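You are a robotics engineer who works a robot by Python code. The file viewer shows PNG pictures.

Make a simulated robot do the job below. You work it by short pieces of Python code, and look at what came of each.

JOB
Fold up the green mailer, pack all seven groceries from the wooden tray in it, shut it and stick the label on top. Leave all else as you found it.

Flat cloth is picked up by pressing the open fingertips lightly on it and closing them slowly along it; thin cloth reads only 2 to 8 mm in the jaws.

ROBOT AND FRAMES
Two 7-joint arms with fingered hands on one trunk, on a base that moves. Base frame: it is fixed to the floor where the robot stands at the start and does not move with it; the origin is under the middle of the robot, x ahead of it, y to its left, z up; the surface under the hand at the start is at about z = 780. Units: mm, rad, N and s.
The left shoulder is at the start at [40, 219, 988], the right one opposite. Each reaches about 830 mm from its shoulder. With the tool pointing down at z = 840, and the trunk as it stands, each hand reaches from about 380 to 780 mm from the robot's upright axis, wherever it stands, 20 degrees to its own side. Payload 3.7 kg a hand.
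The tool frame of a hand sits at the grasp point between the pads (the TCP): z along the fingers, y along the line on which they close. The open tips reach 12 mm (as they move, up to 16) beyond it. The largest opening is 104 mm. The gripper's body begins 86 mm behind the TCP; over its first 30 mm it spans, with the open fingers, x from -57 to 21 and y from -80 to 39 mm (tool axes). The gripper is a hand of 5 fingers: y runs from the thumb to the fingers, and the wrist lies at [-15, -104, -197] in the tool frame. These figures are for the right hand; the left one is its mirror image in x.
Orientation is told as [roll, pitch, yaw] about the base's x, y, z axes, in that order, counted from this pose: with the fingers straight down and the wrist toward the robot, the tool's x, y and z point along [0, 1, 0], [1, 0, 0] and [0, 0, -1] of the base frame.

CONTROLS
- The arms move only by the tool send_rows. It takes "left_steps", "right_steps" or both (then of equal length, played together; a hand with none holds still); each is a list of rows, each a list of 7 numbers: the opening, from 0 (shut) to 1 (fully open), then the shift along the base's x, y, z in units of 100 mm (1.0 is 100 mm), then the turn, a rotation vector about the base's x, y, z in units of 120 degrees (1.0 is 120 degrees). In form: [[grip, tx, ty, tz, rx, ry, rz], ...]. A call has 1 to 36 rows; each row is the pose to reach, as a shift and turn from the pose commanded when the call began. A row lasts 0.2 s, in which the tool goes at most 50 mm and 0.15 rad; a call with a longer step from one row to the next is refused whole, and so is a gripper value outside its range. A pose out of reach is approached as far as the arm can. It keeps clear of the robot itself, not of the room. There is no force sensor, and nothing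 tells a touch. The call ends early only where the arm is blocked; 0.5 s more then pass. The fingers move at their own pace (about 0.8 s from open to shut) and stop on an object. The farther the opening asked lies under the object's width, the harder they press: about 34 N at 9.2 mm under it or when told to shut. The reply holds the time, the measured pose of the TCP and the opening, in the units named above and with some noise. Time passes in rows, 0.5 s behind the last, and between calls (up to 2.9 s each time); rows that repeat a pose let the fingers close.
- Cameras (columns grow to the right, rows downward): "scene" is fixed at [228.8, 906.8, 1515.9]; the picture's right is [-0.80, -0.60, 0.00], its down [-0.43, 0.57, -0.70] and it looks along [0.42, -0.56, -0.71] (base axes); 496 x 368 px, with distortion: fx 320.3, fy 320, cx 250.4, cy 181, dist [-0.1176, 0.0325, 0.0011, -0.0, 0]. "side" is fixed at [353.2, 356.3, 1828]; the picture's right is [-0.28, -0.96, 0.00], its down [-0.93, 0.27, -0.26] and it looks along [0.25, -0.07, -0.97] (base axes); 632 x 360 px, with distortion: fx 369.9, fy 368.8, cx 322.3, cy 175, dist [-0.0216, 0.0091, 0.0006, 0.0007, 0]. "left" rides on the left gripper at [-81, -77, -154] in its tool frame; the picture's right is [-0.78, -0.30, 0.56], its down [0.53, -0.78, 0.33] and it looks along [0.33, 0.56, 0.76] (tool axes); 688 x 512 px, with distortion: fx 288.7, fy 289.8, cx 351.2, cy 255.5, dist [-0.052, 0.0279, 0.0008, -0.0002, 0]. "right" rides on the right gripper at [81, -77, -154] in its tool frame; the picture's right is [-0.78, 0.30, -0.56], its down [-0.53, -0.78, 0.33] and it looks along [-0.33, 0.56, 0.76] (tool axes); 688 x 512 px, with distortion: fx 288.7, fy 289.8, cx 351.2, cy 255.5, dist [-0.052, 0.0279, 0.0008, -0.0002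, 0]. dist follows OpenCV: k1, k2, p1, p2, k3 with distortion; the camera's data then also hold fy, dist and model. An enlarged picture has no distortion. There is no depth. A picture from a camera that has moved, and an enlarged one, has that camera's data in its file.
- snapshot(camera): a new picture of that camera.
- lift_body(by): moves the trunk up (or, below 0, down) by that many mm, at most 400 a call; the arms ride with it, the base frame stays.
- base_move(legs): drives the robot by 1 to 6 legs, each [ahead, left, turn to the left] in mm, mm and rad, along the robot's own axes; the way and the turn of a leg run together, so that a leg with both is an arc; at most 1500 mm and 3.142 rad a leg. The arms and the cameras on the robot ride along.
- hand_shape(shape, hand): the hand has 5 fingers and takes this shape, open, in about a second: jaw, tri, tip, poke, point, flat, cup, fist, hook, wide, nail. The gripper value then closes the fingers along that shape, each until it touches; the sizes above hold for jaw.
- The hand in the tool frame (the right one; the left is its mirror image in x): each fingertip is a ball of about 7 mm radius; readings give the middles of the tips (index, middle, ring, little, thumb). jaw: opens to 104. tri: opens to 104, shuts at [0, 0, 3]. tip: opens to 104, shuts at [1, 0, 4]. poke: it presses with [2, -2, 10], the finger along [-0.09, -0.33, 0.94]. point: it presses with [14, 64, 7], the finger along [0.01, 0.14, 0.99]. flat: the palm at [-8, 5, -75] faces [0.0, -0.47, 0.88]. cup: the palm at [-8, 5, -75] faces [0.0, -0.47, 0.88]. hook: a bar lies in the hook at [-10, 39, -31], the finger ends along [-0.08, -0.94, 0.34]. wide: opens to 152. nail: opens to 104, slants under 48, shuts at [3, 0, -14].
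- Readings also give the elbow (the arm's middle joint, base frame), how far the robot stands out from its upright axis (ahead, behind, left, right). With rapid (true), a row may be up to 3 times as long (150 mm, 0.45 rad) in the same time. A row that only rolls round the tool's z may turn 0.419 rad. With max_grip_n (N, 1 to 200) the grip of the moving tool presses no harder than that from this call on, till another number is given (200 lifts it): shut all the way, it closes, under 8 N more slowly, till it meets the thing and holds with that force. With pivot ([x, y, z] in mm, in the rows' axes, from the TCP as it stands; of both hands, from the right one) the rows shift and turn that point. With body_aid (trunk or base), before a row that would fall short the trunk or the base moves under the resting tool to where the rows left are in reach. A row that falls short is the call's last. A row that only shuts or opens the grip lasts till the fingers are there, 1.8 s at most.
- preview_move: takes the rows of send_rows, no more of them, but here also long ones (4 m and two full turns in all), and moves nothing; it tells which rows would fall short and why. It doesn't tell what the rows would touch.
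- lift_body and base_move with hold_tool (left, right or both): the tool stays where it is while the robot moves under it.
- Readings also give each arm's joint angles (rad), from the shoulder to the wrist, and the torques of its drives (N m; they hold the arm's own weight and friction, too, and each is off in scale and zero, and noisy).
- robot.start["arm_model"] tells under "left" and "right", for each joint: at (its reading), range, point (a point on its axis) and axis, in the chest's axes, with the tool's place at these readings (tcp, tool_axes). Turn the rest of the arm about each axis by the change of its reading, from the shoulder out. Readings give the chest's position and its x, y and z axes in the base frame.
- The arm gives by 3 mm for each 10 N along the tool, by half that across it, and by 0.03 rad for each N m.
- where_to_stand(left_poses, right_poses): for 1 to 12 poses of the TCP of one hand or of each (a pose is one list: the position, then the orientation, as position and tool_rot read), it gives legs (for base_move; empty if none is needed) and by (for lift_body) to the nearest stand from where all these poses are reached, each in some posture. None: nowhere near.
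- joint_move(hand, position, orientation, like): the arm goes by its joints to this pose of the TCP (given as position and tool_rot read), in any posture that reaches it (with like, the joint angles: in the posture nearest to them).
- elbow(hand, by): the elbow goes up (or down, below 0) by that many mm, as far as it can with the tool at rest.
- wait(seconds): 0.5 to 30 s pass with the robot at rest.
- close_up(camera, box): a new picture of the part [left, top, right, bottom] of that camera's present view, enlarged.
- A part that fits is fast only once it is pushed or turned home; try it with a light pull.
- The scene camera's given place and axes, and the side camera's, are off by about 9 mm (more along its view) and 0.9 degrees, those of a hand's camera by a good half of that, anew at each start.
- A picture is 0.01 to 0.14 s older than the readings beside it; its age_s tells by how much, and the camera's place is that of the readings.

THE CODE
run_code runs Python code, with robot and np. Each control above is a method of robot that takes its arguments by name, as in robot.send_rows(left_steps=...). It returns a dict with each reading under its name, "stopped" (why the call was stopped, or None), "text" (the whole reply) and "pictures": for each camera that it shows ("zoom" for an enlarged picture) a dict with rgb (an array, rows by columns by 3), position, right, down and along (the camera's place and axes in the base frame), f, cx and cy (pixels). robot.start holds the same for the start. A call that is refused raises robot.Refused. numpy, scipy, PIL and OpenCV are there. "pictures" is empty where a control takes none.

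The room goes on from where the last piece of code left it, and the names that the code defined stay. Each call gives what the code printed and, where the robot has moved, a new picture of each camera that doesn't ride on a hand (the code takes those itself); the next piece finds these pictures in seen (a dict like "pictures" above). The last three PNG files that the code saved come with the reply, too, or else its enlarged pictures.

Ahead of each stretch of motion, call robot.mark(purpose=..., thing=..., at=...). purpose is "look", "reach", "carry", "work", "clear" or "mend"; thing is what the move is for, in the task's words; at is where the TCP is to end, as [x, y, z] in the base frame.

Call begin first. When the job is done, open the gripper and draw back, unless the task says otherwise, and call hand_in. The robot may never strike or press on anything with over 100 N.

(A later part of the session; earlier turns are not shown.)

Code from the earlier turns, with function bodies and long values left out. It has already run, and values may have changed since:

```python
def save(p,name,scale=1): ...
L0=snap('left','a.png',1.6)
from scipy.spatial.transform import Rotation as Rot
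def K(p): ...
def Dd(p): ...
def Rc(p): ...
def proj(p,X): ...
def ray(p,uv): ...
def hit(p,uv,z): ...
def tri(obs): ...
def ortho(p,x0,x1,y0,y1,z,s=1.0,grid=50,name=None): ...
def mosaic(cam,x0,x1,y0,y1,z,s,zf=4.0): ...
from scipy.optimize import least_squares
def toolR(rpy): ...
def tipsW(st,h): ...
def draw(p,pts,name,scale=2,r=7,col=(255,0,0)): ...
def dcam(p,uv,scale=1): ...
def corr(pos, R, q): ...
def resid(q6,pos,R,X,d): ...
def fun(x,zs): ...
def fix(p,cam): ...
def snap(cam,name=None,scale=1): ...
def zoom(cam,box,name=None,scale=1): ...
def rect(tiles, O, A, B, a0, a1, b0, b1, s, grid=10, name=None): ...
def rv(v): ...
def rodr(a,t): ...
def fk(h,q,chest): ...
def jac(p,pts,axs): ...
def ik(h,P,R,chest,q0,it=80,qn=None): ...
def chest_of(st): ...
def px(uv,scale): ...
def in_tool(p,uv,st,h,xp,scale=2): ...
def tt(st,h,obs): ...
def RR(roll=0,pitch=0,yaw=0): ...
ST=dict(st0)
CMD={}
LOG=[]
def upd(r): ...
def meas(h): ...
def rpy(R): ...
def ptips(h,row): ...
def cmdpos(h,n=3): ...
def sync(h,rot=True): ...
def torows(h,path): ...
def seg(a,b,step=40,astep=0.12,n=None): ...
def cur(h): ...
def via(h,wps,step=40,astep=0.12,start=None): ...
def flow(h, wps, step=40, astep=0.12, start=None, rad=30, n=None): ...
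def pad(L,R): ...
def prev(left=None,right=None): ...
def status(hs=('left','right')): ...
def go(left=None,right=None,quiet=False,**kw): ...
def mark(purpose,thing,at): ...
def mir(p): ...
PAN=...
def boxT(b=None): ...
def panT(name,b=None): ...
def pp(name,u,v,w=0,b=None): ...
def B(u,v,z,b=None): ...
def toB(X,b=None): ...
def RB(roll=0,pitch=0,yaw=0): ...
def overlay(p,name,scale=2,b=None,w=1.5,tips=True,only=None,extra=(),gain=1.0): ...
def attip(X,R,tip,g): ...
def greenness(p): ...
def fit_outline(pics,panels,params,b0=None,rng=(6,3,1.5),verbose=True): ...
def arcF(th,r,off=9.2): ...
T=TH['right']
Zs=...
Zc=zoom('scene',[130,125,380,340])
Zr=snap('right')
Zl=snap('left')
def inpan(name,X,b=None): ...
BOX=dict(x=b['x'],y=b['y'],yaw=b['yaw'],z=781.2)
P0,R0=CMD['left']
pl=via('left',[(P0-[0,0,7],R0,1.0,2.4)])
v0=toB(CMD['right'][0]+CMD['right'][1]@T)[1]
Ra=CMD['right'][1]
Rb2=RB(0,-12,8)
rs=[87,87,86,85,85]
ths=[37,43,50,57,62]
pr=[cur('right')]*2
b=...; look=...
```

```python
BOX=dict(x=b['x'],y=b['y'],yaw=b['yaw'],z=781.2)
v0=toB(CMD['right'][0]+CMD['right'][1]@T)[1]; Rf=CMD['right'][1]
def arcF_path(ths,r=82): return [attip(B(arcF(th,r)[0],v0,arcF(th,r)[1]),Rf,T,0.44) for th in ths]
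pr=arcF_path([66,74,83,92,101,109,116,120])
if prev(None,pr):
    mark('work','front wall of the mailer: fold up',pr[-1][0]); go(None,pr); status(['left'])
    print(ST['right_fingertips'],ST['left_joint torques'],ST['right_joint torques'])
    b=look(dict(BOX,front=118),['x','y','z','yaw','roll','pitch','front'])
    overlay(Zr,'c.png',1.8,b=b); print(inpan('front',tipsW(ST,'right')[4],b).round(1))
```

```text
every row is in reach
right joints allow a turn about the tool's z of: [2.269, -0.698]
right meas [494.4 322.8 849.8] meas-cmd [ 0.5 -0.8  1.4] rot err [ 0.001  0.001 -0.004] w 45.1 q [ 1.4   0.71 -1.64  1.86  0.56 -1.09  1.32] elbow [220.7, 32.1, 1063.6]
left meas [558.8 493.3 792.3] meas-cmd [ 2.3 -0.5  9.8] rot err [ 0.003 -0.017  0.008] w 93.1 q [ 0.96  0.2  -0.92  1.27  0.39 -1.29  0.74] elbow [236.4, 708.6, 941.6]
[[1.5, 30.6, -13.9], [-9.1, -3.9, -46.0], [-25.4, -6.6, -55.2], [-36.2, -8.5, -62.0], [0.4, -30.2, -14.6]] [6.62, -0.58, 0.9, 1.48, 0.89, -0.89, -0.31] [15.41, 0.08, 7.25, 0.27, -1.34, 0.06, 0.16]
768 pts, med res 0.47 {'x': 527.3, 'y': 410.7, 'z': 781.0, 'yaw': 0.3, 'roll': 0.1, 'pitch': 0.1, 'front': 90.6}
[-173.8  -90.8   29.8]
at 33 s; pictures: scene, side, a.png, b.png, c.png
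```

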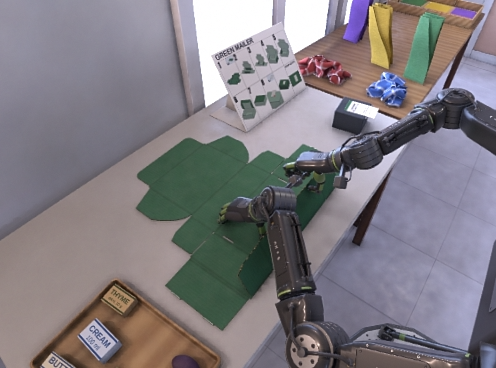

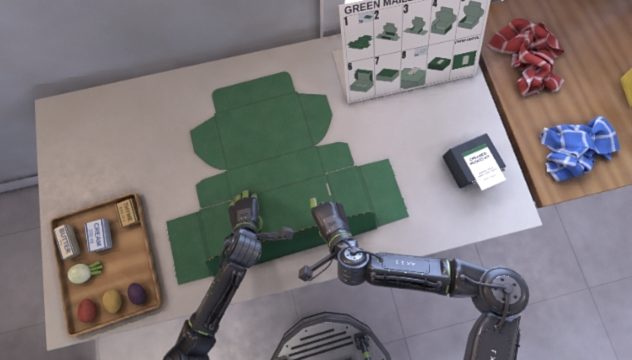

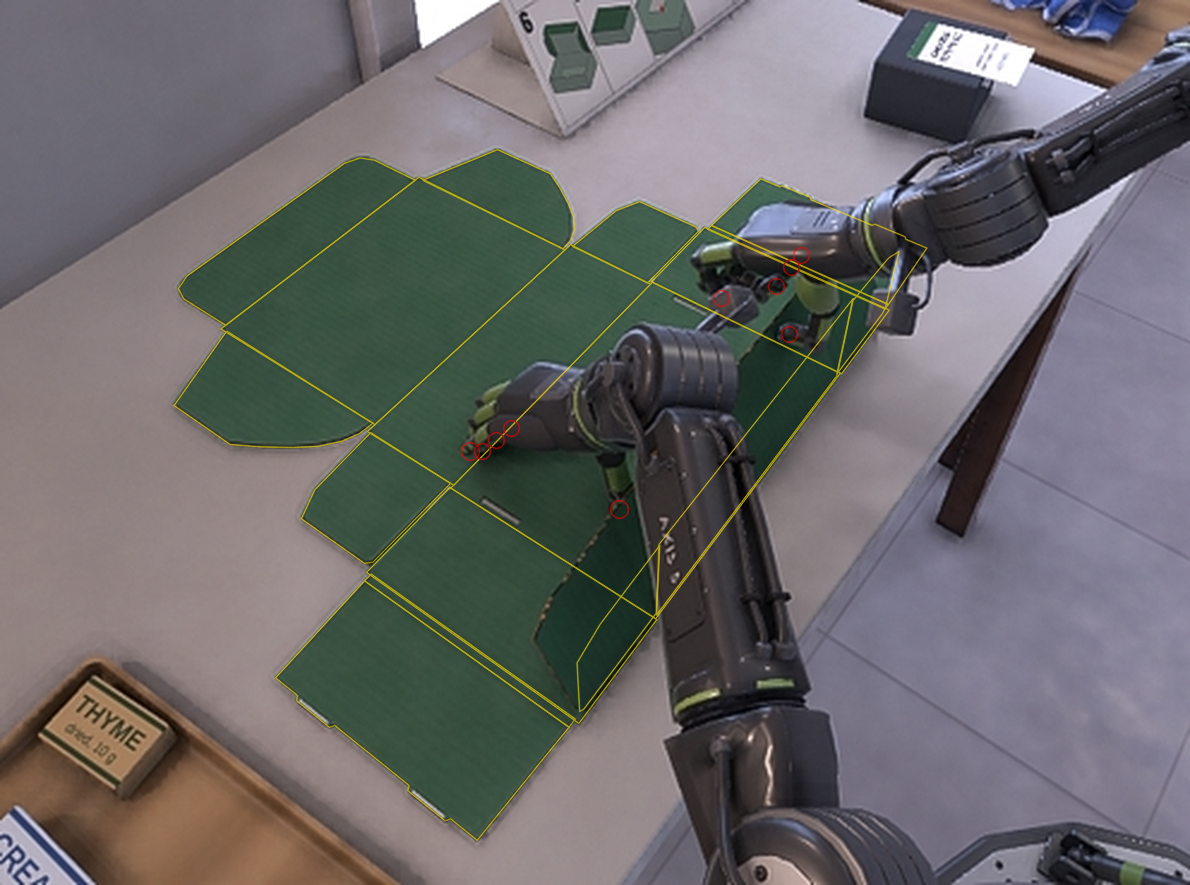

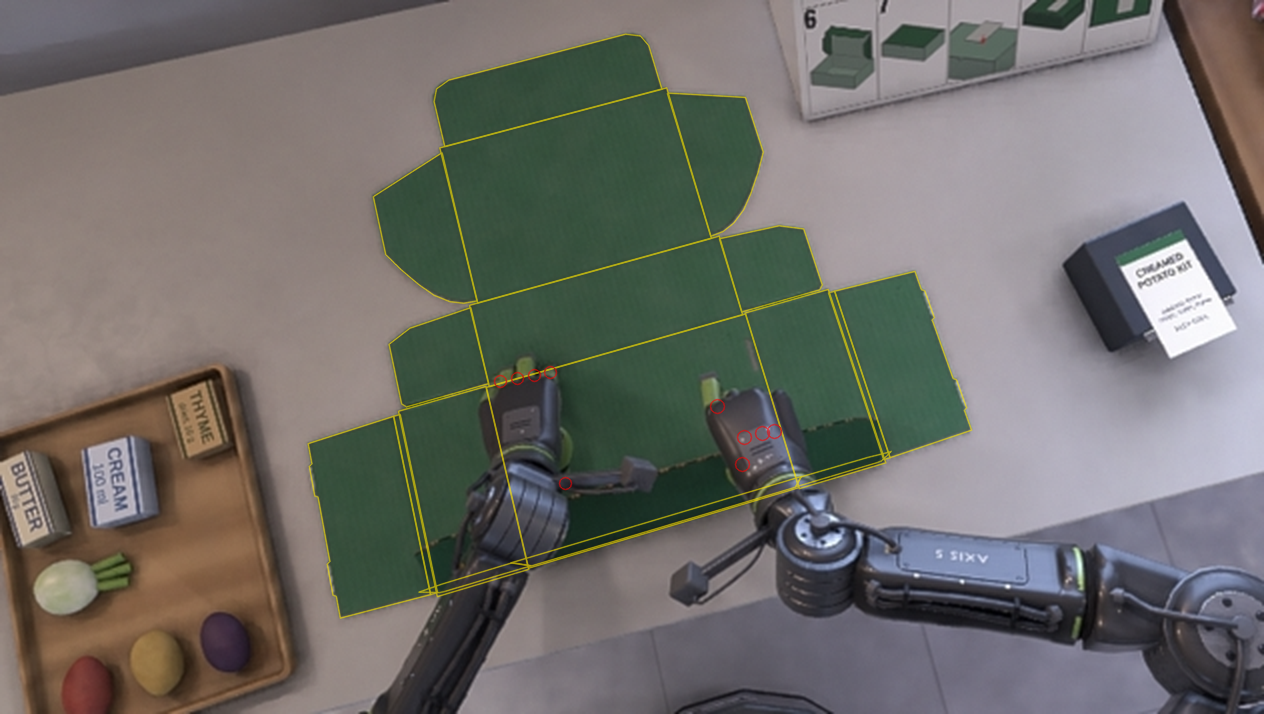

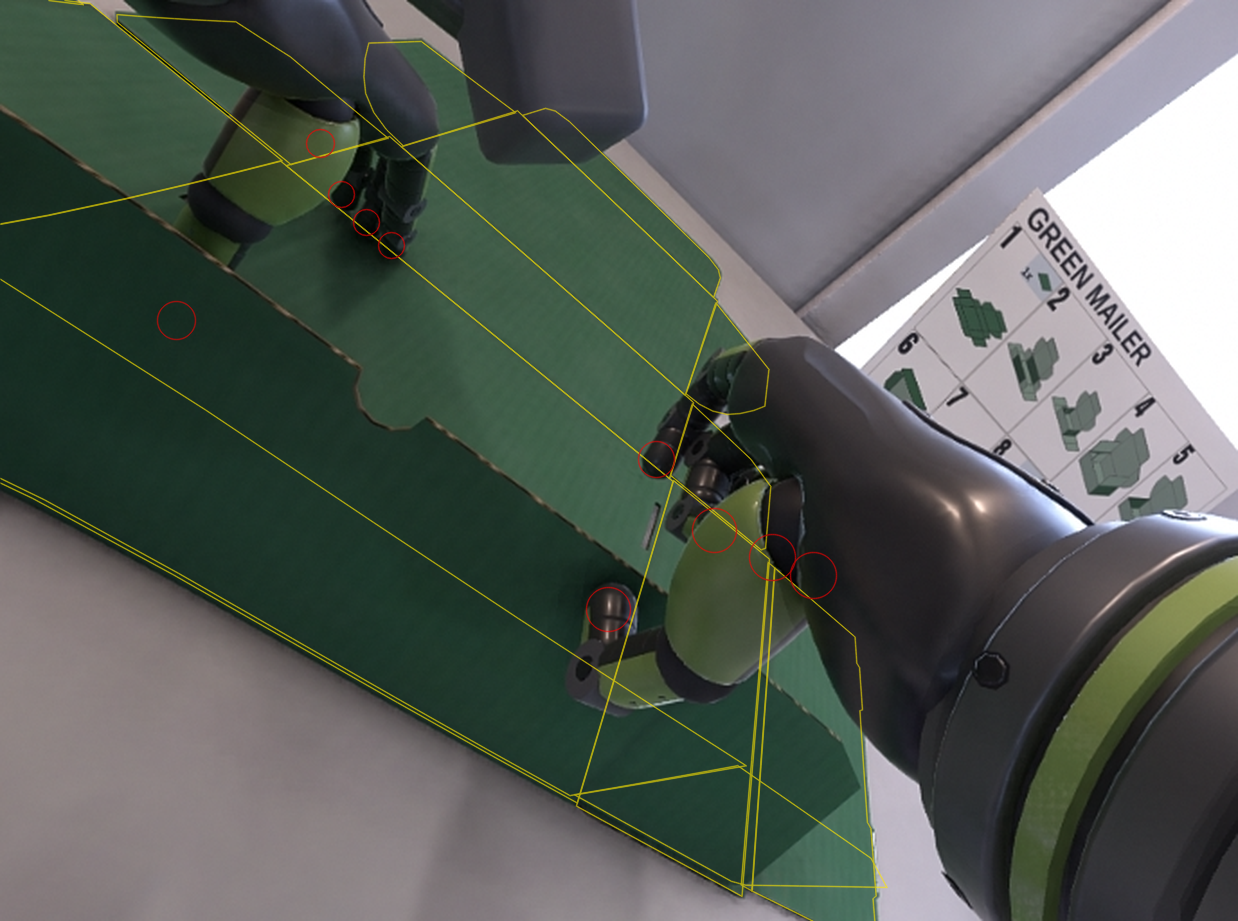

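```python
def solve(b,obs,params,verbose=True):
    # obs: (picture, scale, panel, (u,v) or a pair of points for an edge, pixel)
    def f(x):
        bb=dict(b); bb.update(zip(params,x)); r=[]
        for p,s,n,m,q in obs:
            q=px(q,s); d=ray(p,q)[0]
            if np.ndim(m)==2:
                A=pp(n,*m[0],0,bb); C=pp(n,*m[1],0,bb); nn=np.cross(d,C-A); r.append((A-p['position'])@nn/np.linalg.norm(nn))
            else: r+=list(np.cross(pp(n,*m,0,bb)-p['position'],d))
        return np.array(r+[1e-3*(xx-b.get(k,0)) for k,xx in zip(params,x)])
    s=least_squares(f,[b.get(k,0) for k in params]); bb=dict(b); bb.update(zip(params,map(float,s.x)))
    if verbose: print({k:round(bb[k],1) for k in params},'res',np.abs(s.fun).max().round(1))
    return bb
BOX=dict(x=b['x'],y=b['y'],yaw=b['yaw'],z=781.2)
_=solve(dict(BOX,front=118),[(Zr,1.8,'front',(-189.5,-11),(428,420)),(Zr,1.8,'front',(-189.5,11),(360,366))],['front'])
v0=toB(CMD['right'][0]+CMD['right'][1]@T)[1]
pr=arcF_path([112,103,93,83,75])
mark('clear','front wall of the mailer',pr[-1][0]); go(None,pr)
print(ST['right_fingertips'],ST['right_joint torques'])
b=look(dict(BOX,front=80),['x','y','yaw'])
overlay(Zr,'c.png',1.8,b=b)
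```

```text
{'front': 120.1} res 1.1
right joints allow a turn about the tool's z of: [1.745, -0.873]
right meas [433.7 322.2 851.6] meas-cmd [-0.6 -1.1  2. ] rot err [-0.001  0.    -0.004] w 45.5 q [ 1.39  0.78 -1.66  2.1   0.5  -1.23  1.43] elbow [206.6, 11.7, 1061.4]
[[1.5, 30.6, -13.9], [-9.1, -3.9, -46.0], [-25.4, -6.6, -55.2], [-36.2, -8.5, -62.0], [1.2, -30.6, -14.4]] [13.29, 1.08, 6.53, 1.08, -0.87, -0.06, 0.1]
758 pts, med res 0.72 {'x': 526.9, 'y': 411.2, 'yaw': 0.3}
at 35 s; pictures: scene, side, a.png, b.png, c.png
```

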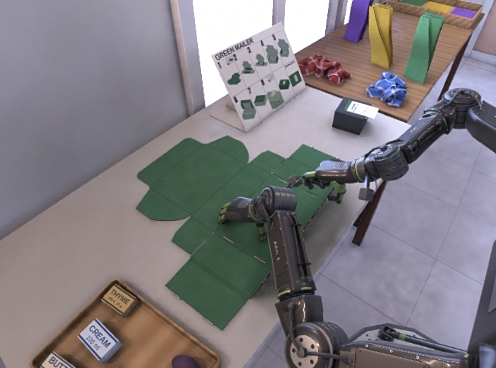

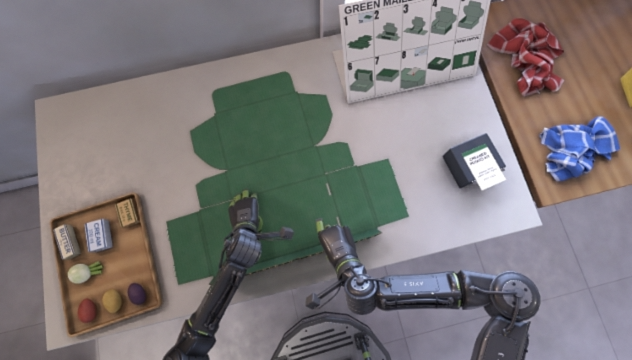

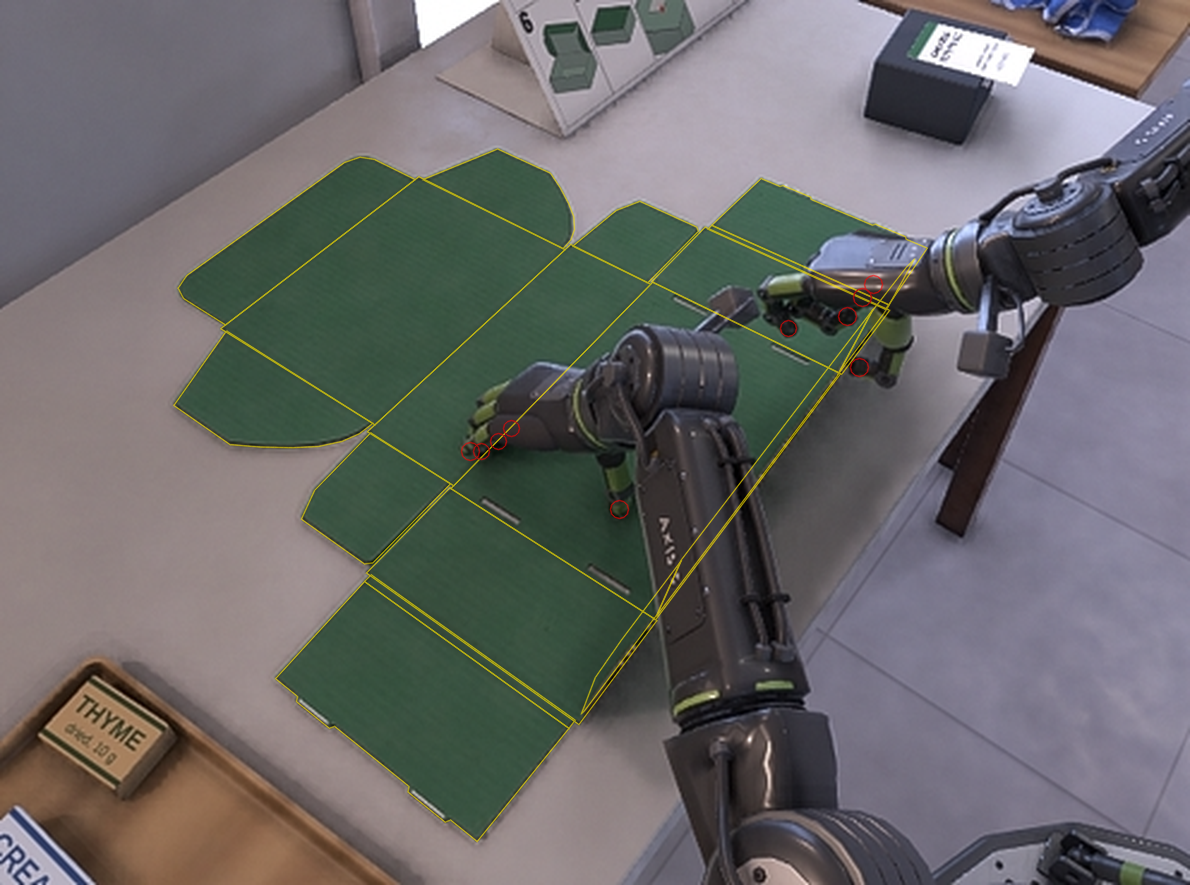

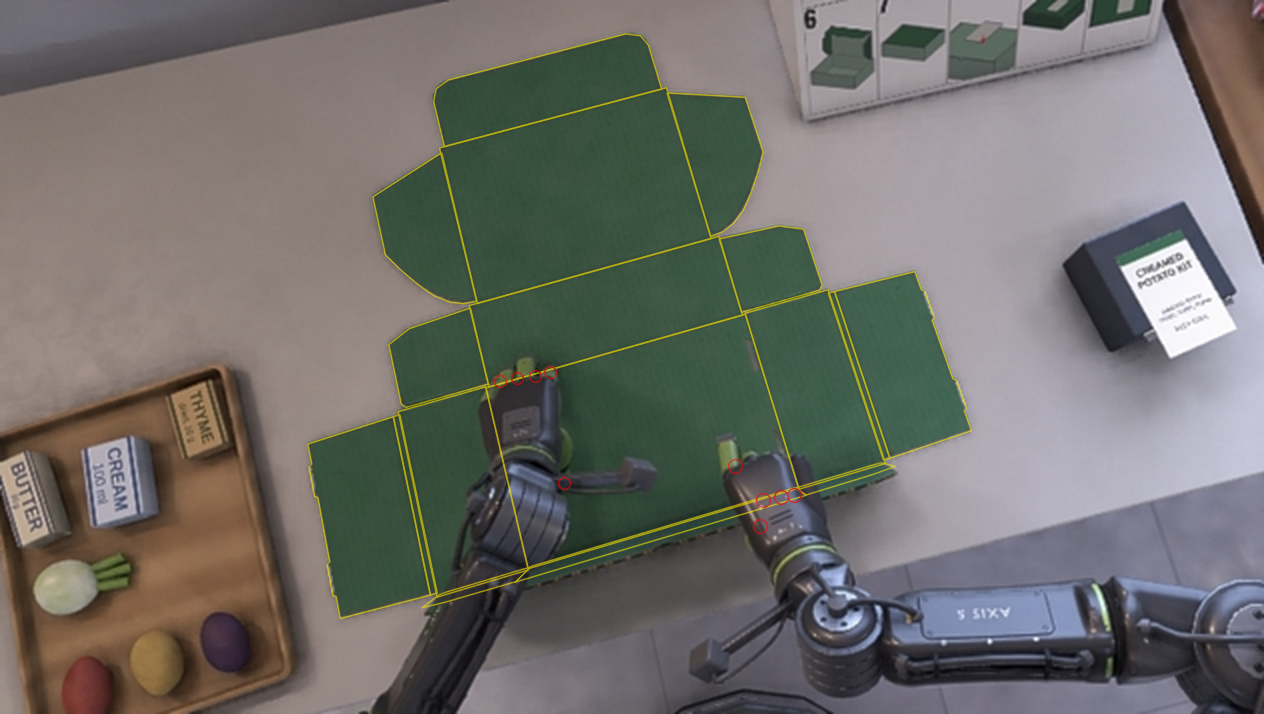

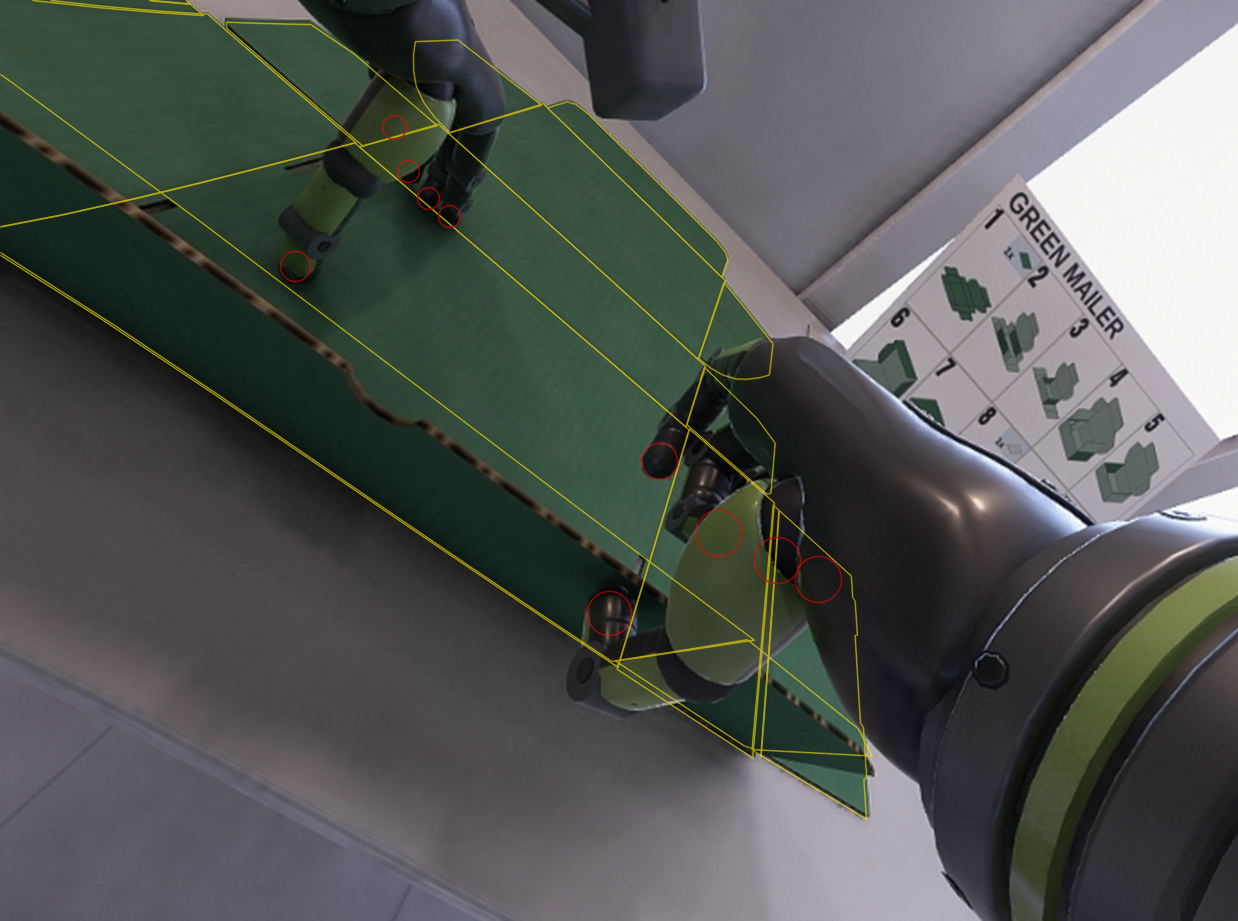

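```python
_=solve(dict(BOX,front=75),[(Zr,1.8,'front',(-189.5,-11),(421,425)),(Zr,1.8,'front',(-189.5,11),(345,364))],['front'])
pr=arcF_path([69,61,54,49])
mark('clear','front wall of the mailer',pr[-1][0]); go(None,pr)
print(ST['right_fingertips'],ST['right_joint torques'])
b=look(dict(BOX,front=62),['x','y','yaw','front'],rng=(20,8,3))
overlay(Zr,'c.png',1.8,b=b)
```

```text
{'front': 75.4} res 1.3
right joints allow a turn about the tool's z of: [1.571, -0.873]
right meas [404.6 322.9 829.3] meas-cmd [ 0.9 -0.2  0.7] rot err [ 0.001  0.003 -0.004] w 45.5 q [ 1.32  0.8  -1.68  2.19  0.4  -1.27  1.49] elbow [196.8, 10.8, 1046.9]
[[1.5, 30.6, -13.9], [-9.1, -3.9, -46.0], [-25.4, -6.6, -55.2], [-36.2, -8.5, -62.0], [1.2, -30.6, -14.4]] [12.88, 0.94, 6.01, 1.57, -0.81, -0.01, 0.05]
763 pts, med res 0.67 {'x': 526.7, 'y': 411.2, 'yaw': 0.3, 'front': 60.4}
at 37 s; pictures: scene, side, a.png, b.png, c.png
```

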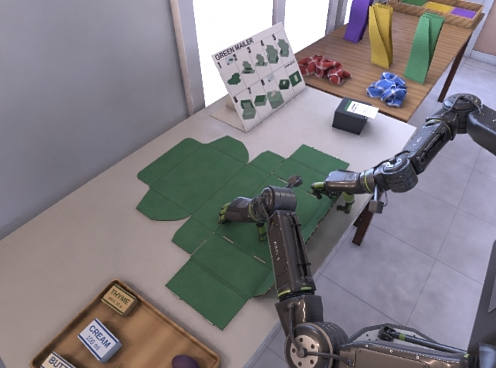

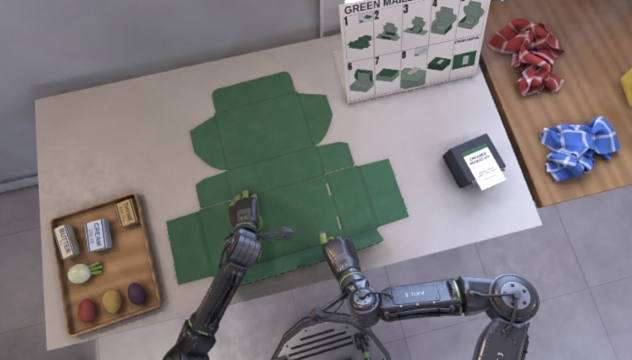

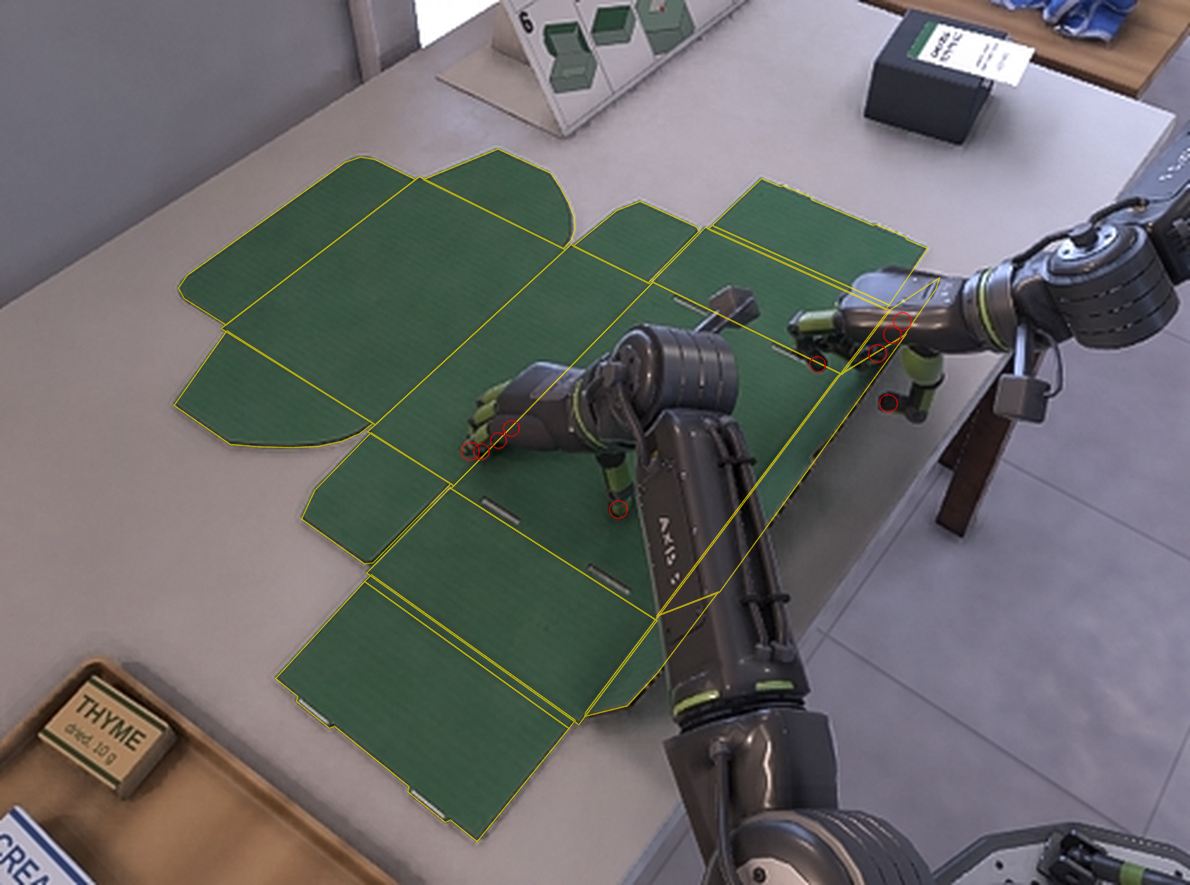

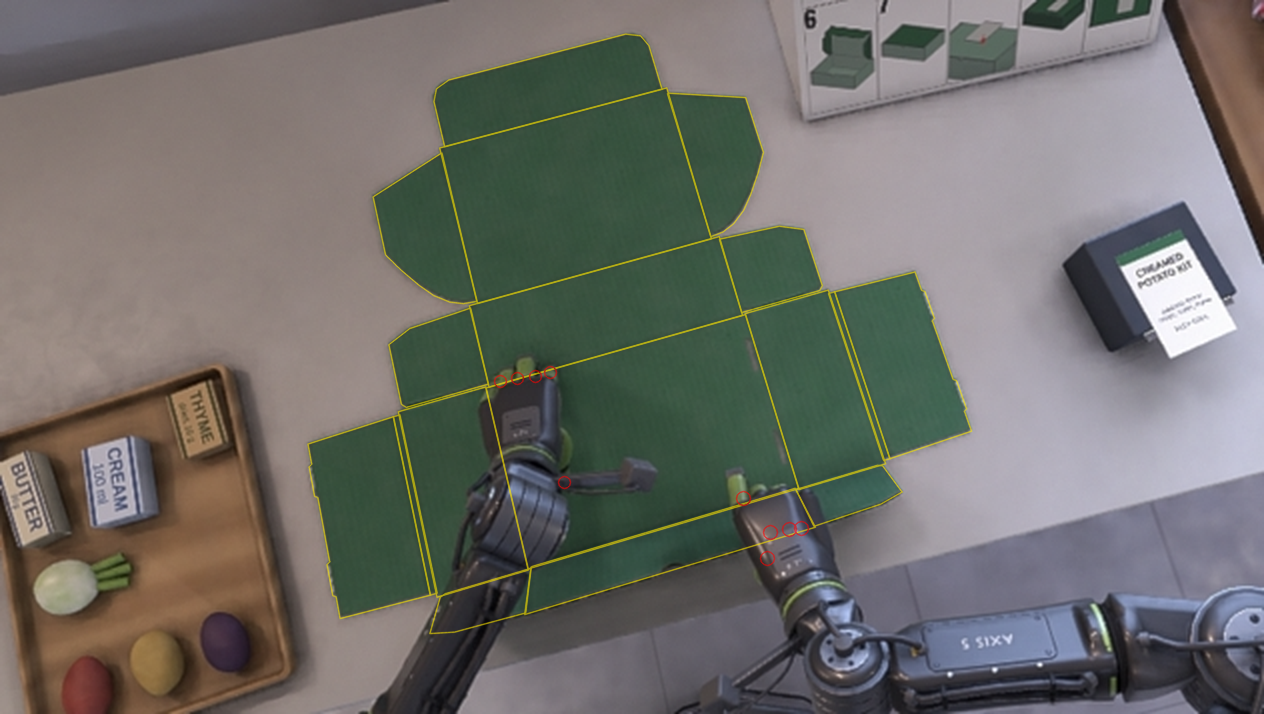

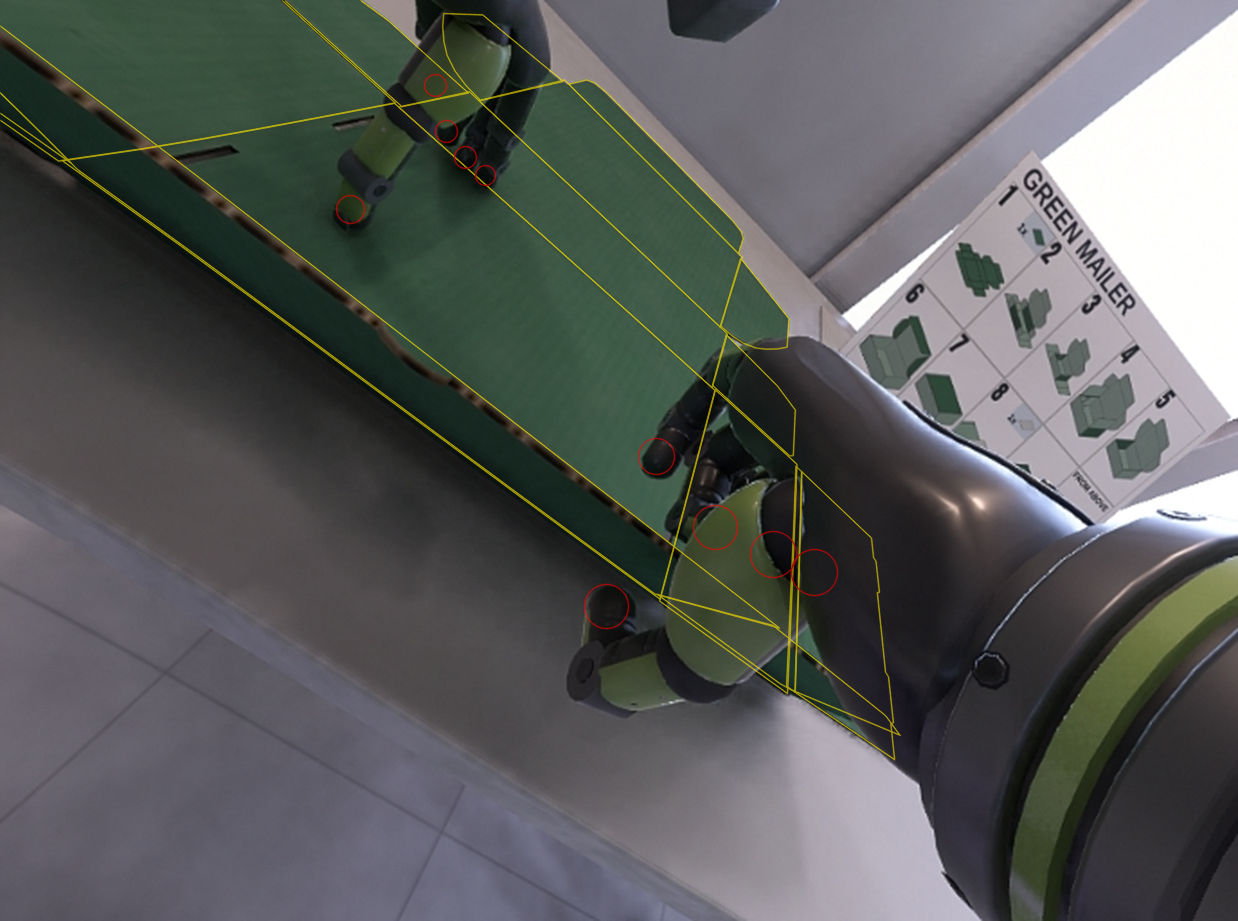

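```python
BOX=dict(x=b['x'],y=b['y'],yaw=b['yaw'],z=781.2,front=59)
P0,R0=CMD['left']
pl=flow('left',[(P0+[0,0,24],R0,1.0),(B(36,55,808),RB(0,0,-90),1.0)],step=30,astep=0.14,rad=12)
pl+=via('left',[(B(36,55,795),RB(0,0,-90),1.0,7),(B(36,55,781.5),RB(0,0,-90),1.0,3.5)],start=pl[-1])
if prev(pl):
    mark('reach','floor of the mailer: hold it down',pl[-1][0]); go(pl); print(ST['left_fingertips'],ST['left_joint torques'],toB(tipsW(ST,'left')).round(1))
    pr=arcF_path([56,66,78,90,102,114,125,135,143,148,151])
    if prev(None,pr):
        mark('work','front wall of the mailer: fold over',pr[-1][0]); go(None,pr); status(['left'])
        print(ST['right_fingertips'],ST['right_joint torques'])
        b=look(dict(BOX,front=150),['x','y','yaw'])
        overlay(Zr,'c.png',1.8,b=b)
```

```text
left hand would fall short: row 13, 14, 15, 16, 17, 18, 19 (row 13: the arm is stretched; short by 1.0 mm and 0.052 rad; the last pose is in reach with the trunk moved by -100.0 mm; with body_aid the robot looks for a place from which the rows are in reach)
at 39 s; pictures: scene, side
```

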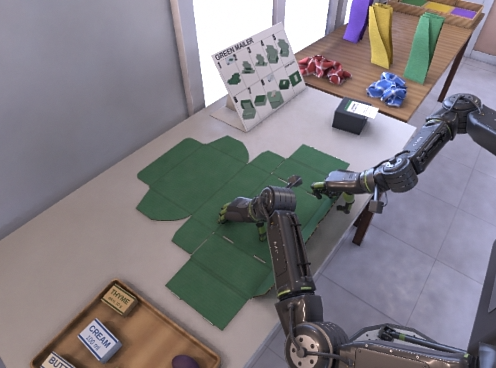

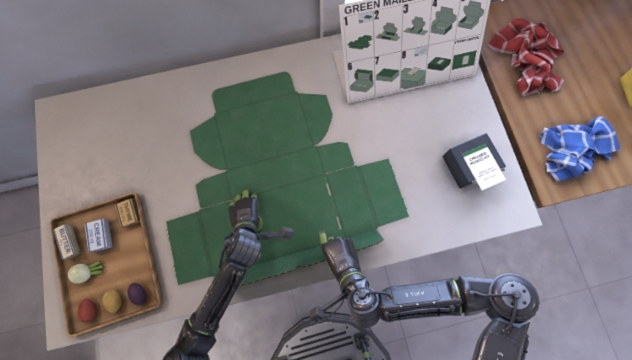

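```python
A=zoom('scene',[330,120,496,368],'a.png',2.2); save(robot.start['pictures']['scene'],'b.png',2.6)
S00=fix(robot.start['pictures']['side'],'side'); C00=fix(robot.start['pictures']['scene'],'scene')
for z in(1050,1150,1250): print(z,hit(S00,[(436,349),(540,320)],z).round(0))
save(L0,'c.png',1.5)
```

```text
1050 [[ 156.  184. 1050.]
 [ 148.  -34. 1050.]]
1150 [[ 182.  206. 1150.]
 [ 175.   16. 1150.]]
1250 [[ 208.  228. 1250.]
 [ 202.   66. 1250.]]
at 41 s; pictures: a.png, b.png, c.png
```

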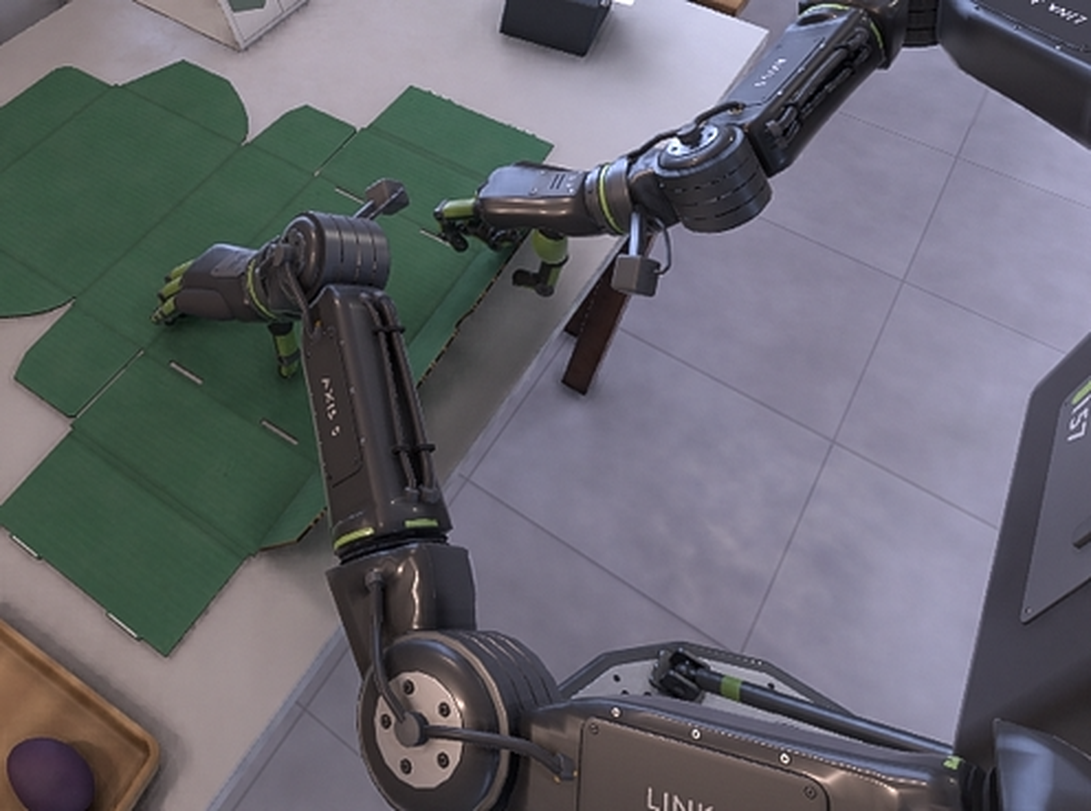

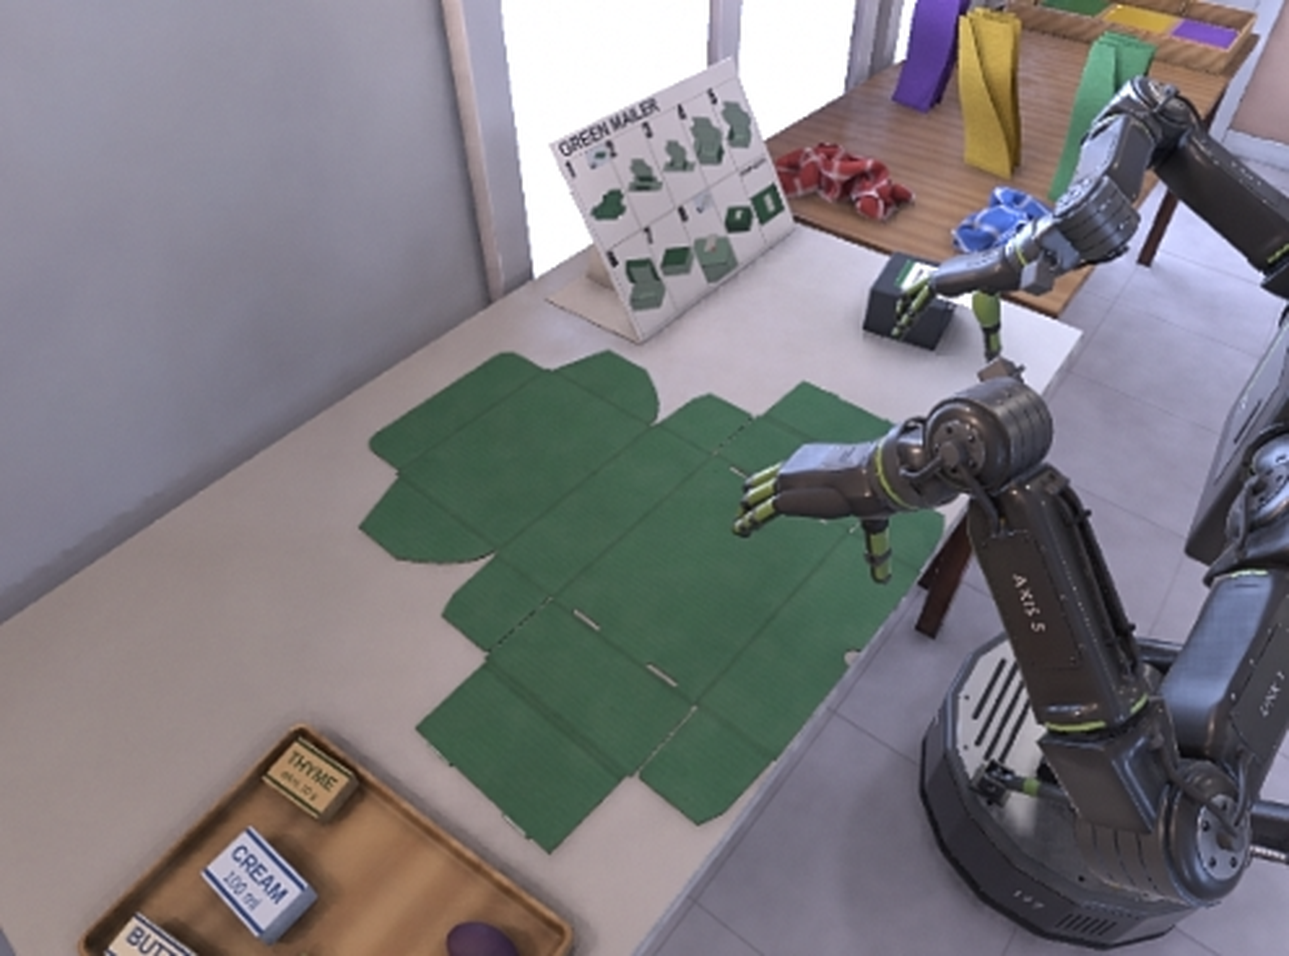

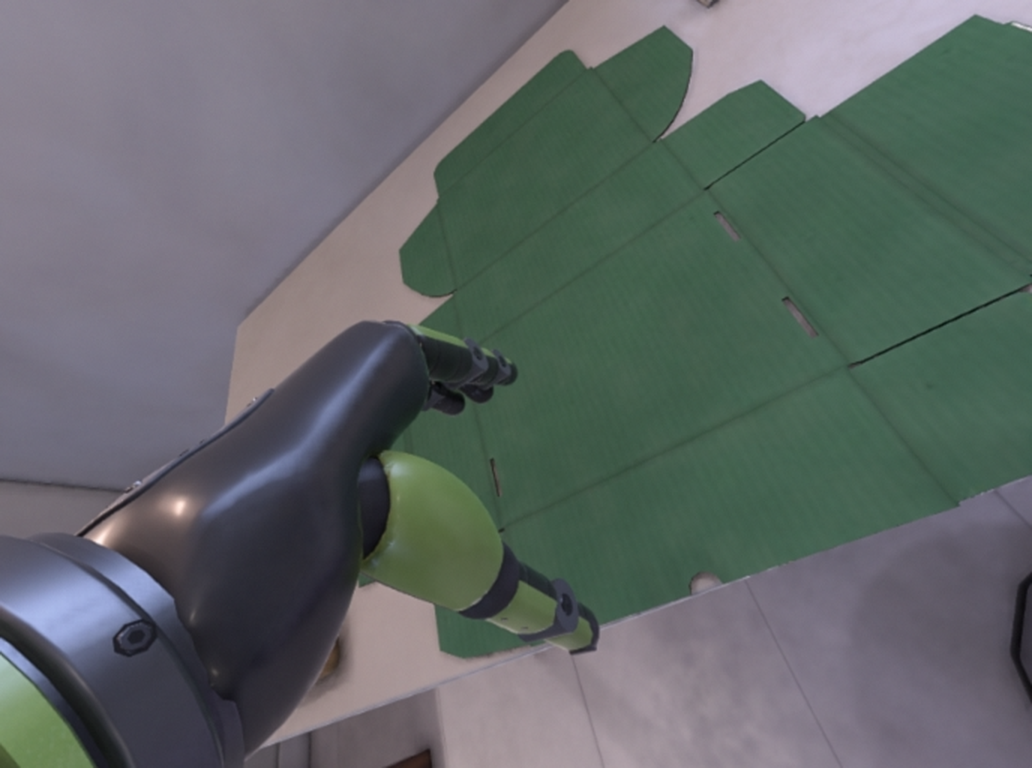

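```python
print(tri([(C00,(456,212)),(S00,(436,349))]))
mark('reach','floor of the mailer: hold it down',B(36,55,790))
old={h:CMD[h] for h in CMD}
r=upd(robot.base_move(legs=[[85,0,0]],hold_tool='both')); print(r['robot x, y, heading'])
for h in CMD: sync(h); print(h,CMD[h][0]-old[h][0]); CMD[h]=(CMD[h][0],old[h][1])
status()
P0,R0=CMD['left']
pl=flow('left',[(np.r_[P0[:2],807],R0,1.0),(B(36,55,808),RB(0,0,-90),1.0)],step=30,astep=0.14,rad=12)
pl+=via('left',[(B(36,55,795),RB(0,0,-90),1.0,7),(B(36,55,781.5),RB(0,0,-90),1.0,3.5)],start=pl[-1])
if prev(pl):
    go(pl); print(ST['left_fingertips'],ST['left_joint torques'],toB(tipsW(ST,'left')).round(1))
    b=look(BOX,['x','y','yaw','front'])
```

```text
(array([ 97.66779248, 134.516572  , 829.94628489]), array([2.3, 2.3]))
[17.6, 441.8, -0.003]
left [ 3.78692629 -0.49687709  9.6307536 ]
right [ 0.84742108 -0.32660942  0.19888801]
left meas [559.3 493.  791.7] meas-cmd [-1.  -0.3 -0.4] rot err [-0.    -0.018  0.001] w 93.1 q [ 0.82  0.32 -0.96  1.68  0.34 -1.48  0.89] elbow [289.6, 751.3, 910.2]
right meas [405.1 323.3 829.3] meas-cmd [0.6 0.5 0.5] rot err [ 0.001  0.003 -0.004] w 45.5 q [ 1.26  0.84 -1.75  2.46  0.26 -1.49  1.62] elbow [270.7, 0.7, 1033.6]
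every row is in reach
left joints allow a turn about the tool's z of: [0.698, -2.793]
left meas [562.9 465.8 791.9] meas-cmd [ 0.5 -0.5 10.4] rot err [-0.036 -0.007 -0.   ] w 98.0 q [ 1.03  0.28 -0.93  1.12  1.45 -1.31 -0.98] elbow [328.8, 732.9, 960.7]
[[-5.6, 59.3, 2.9], [9.7, 58.2, 3.4], [28.5, 60.0, 0.0], [43.6, 56.7, -18.9], [-0.1, -61.7, 1.1]] [8.12, -0.87, 0.23, 0.45, -1.0, -0.08, -0.07] [[ 30.9  -4.9 791.1]
 [ 46.2  -3.8 790.7]
 [ 65.   -5.5 794.3]
 [ 80.   -1.5 813.1]
 [ 36.4 116.1 788.6]]
731 pts, med res 0.6 {'x': 522.7, 'y': 410.8, 'yaw': 0.6, 'front': 60.2}
at 50 s; pictures: scene, side, a.png, b.png
```

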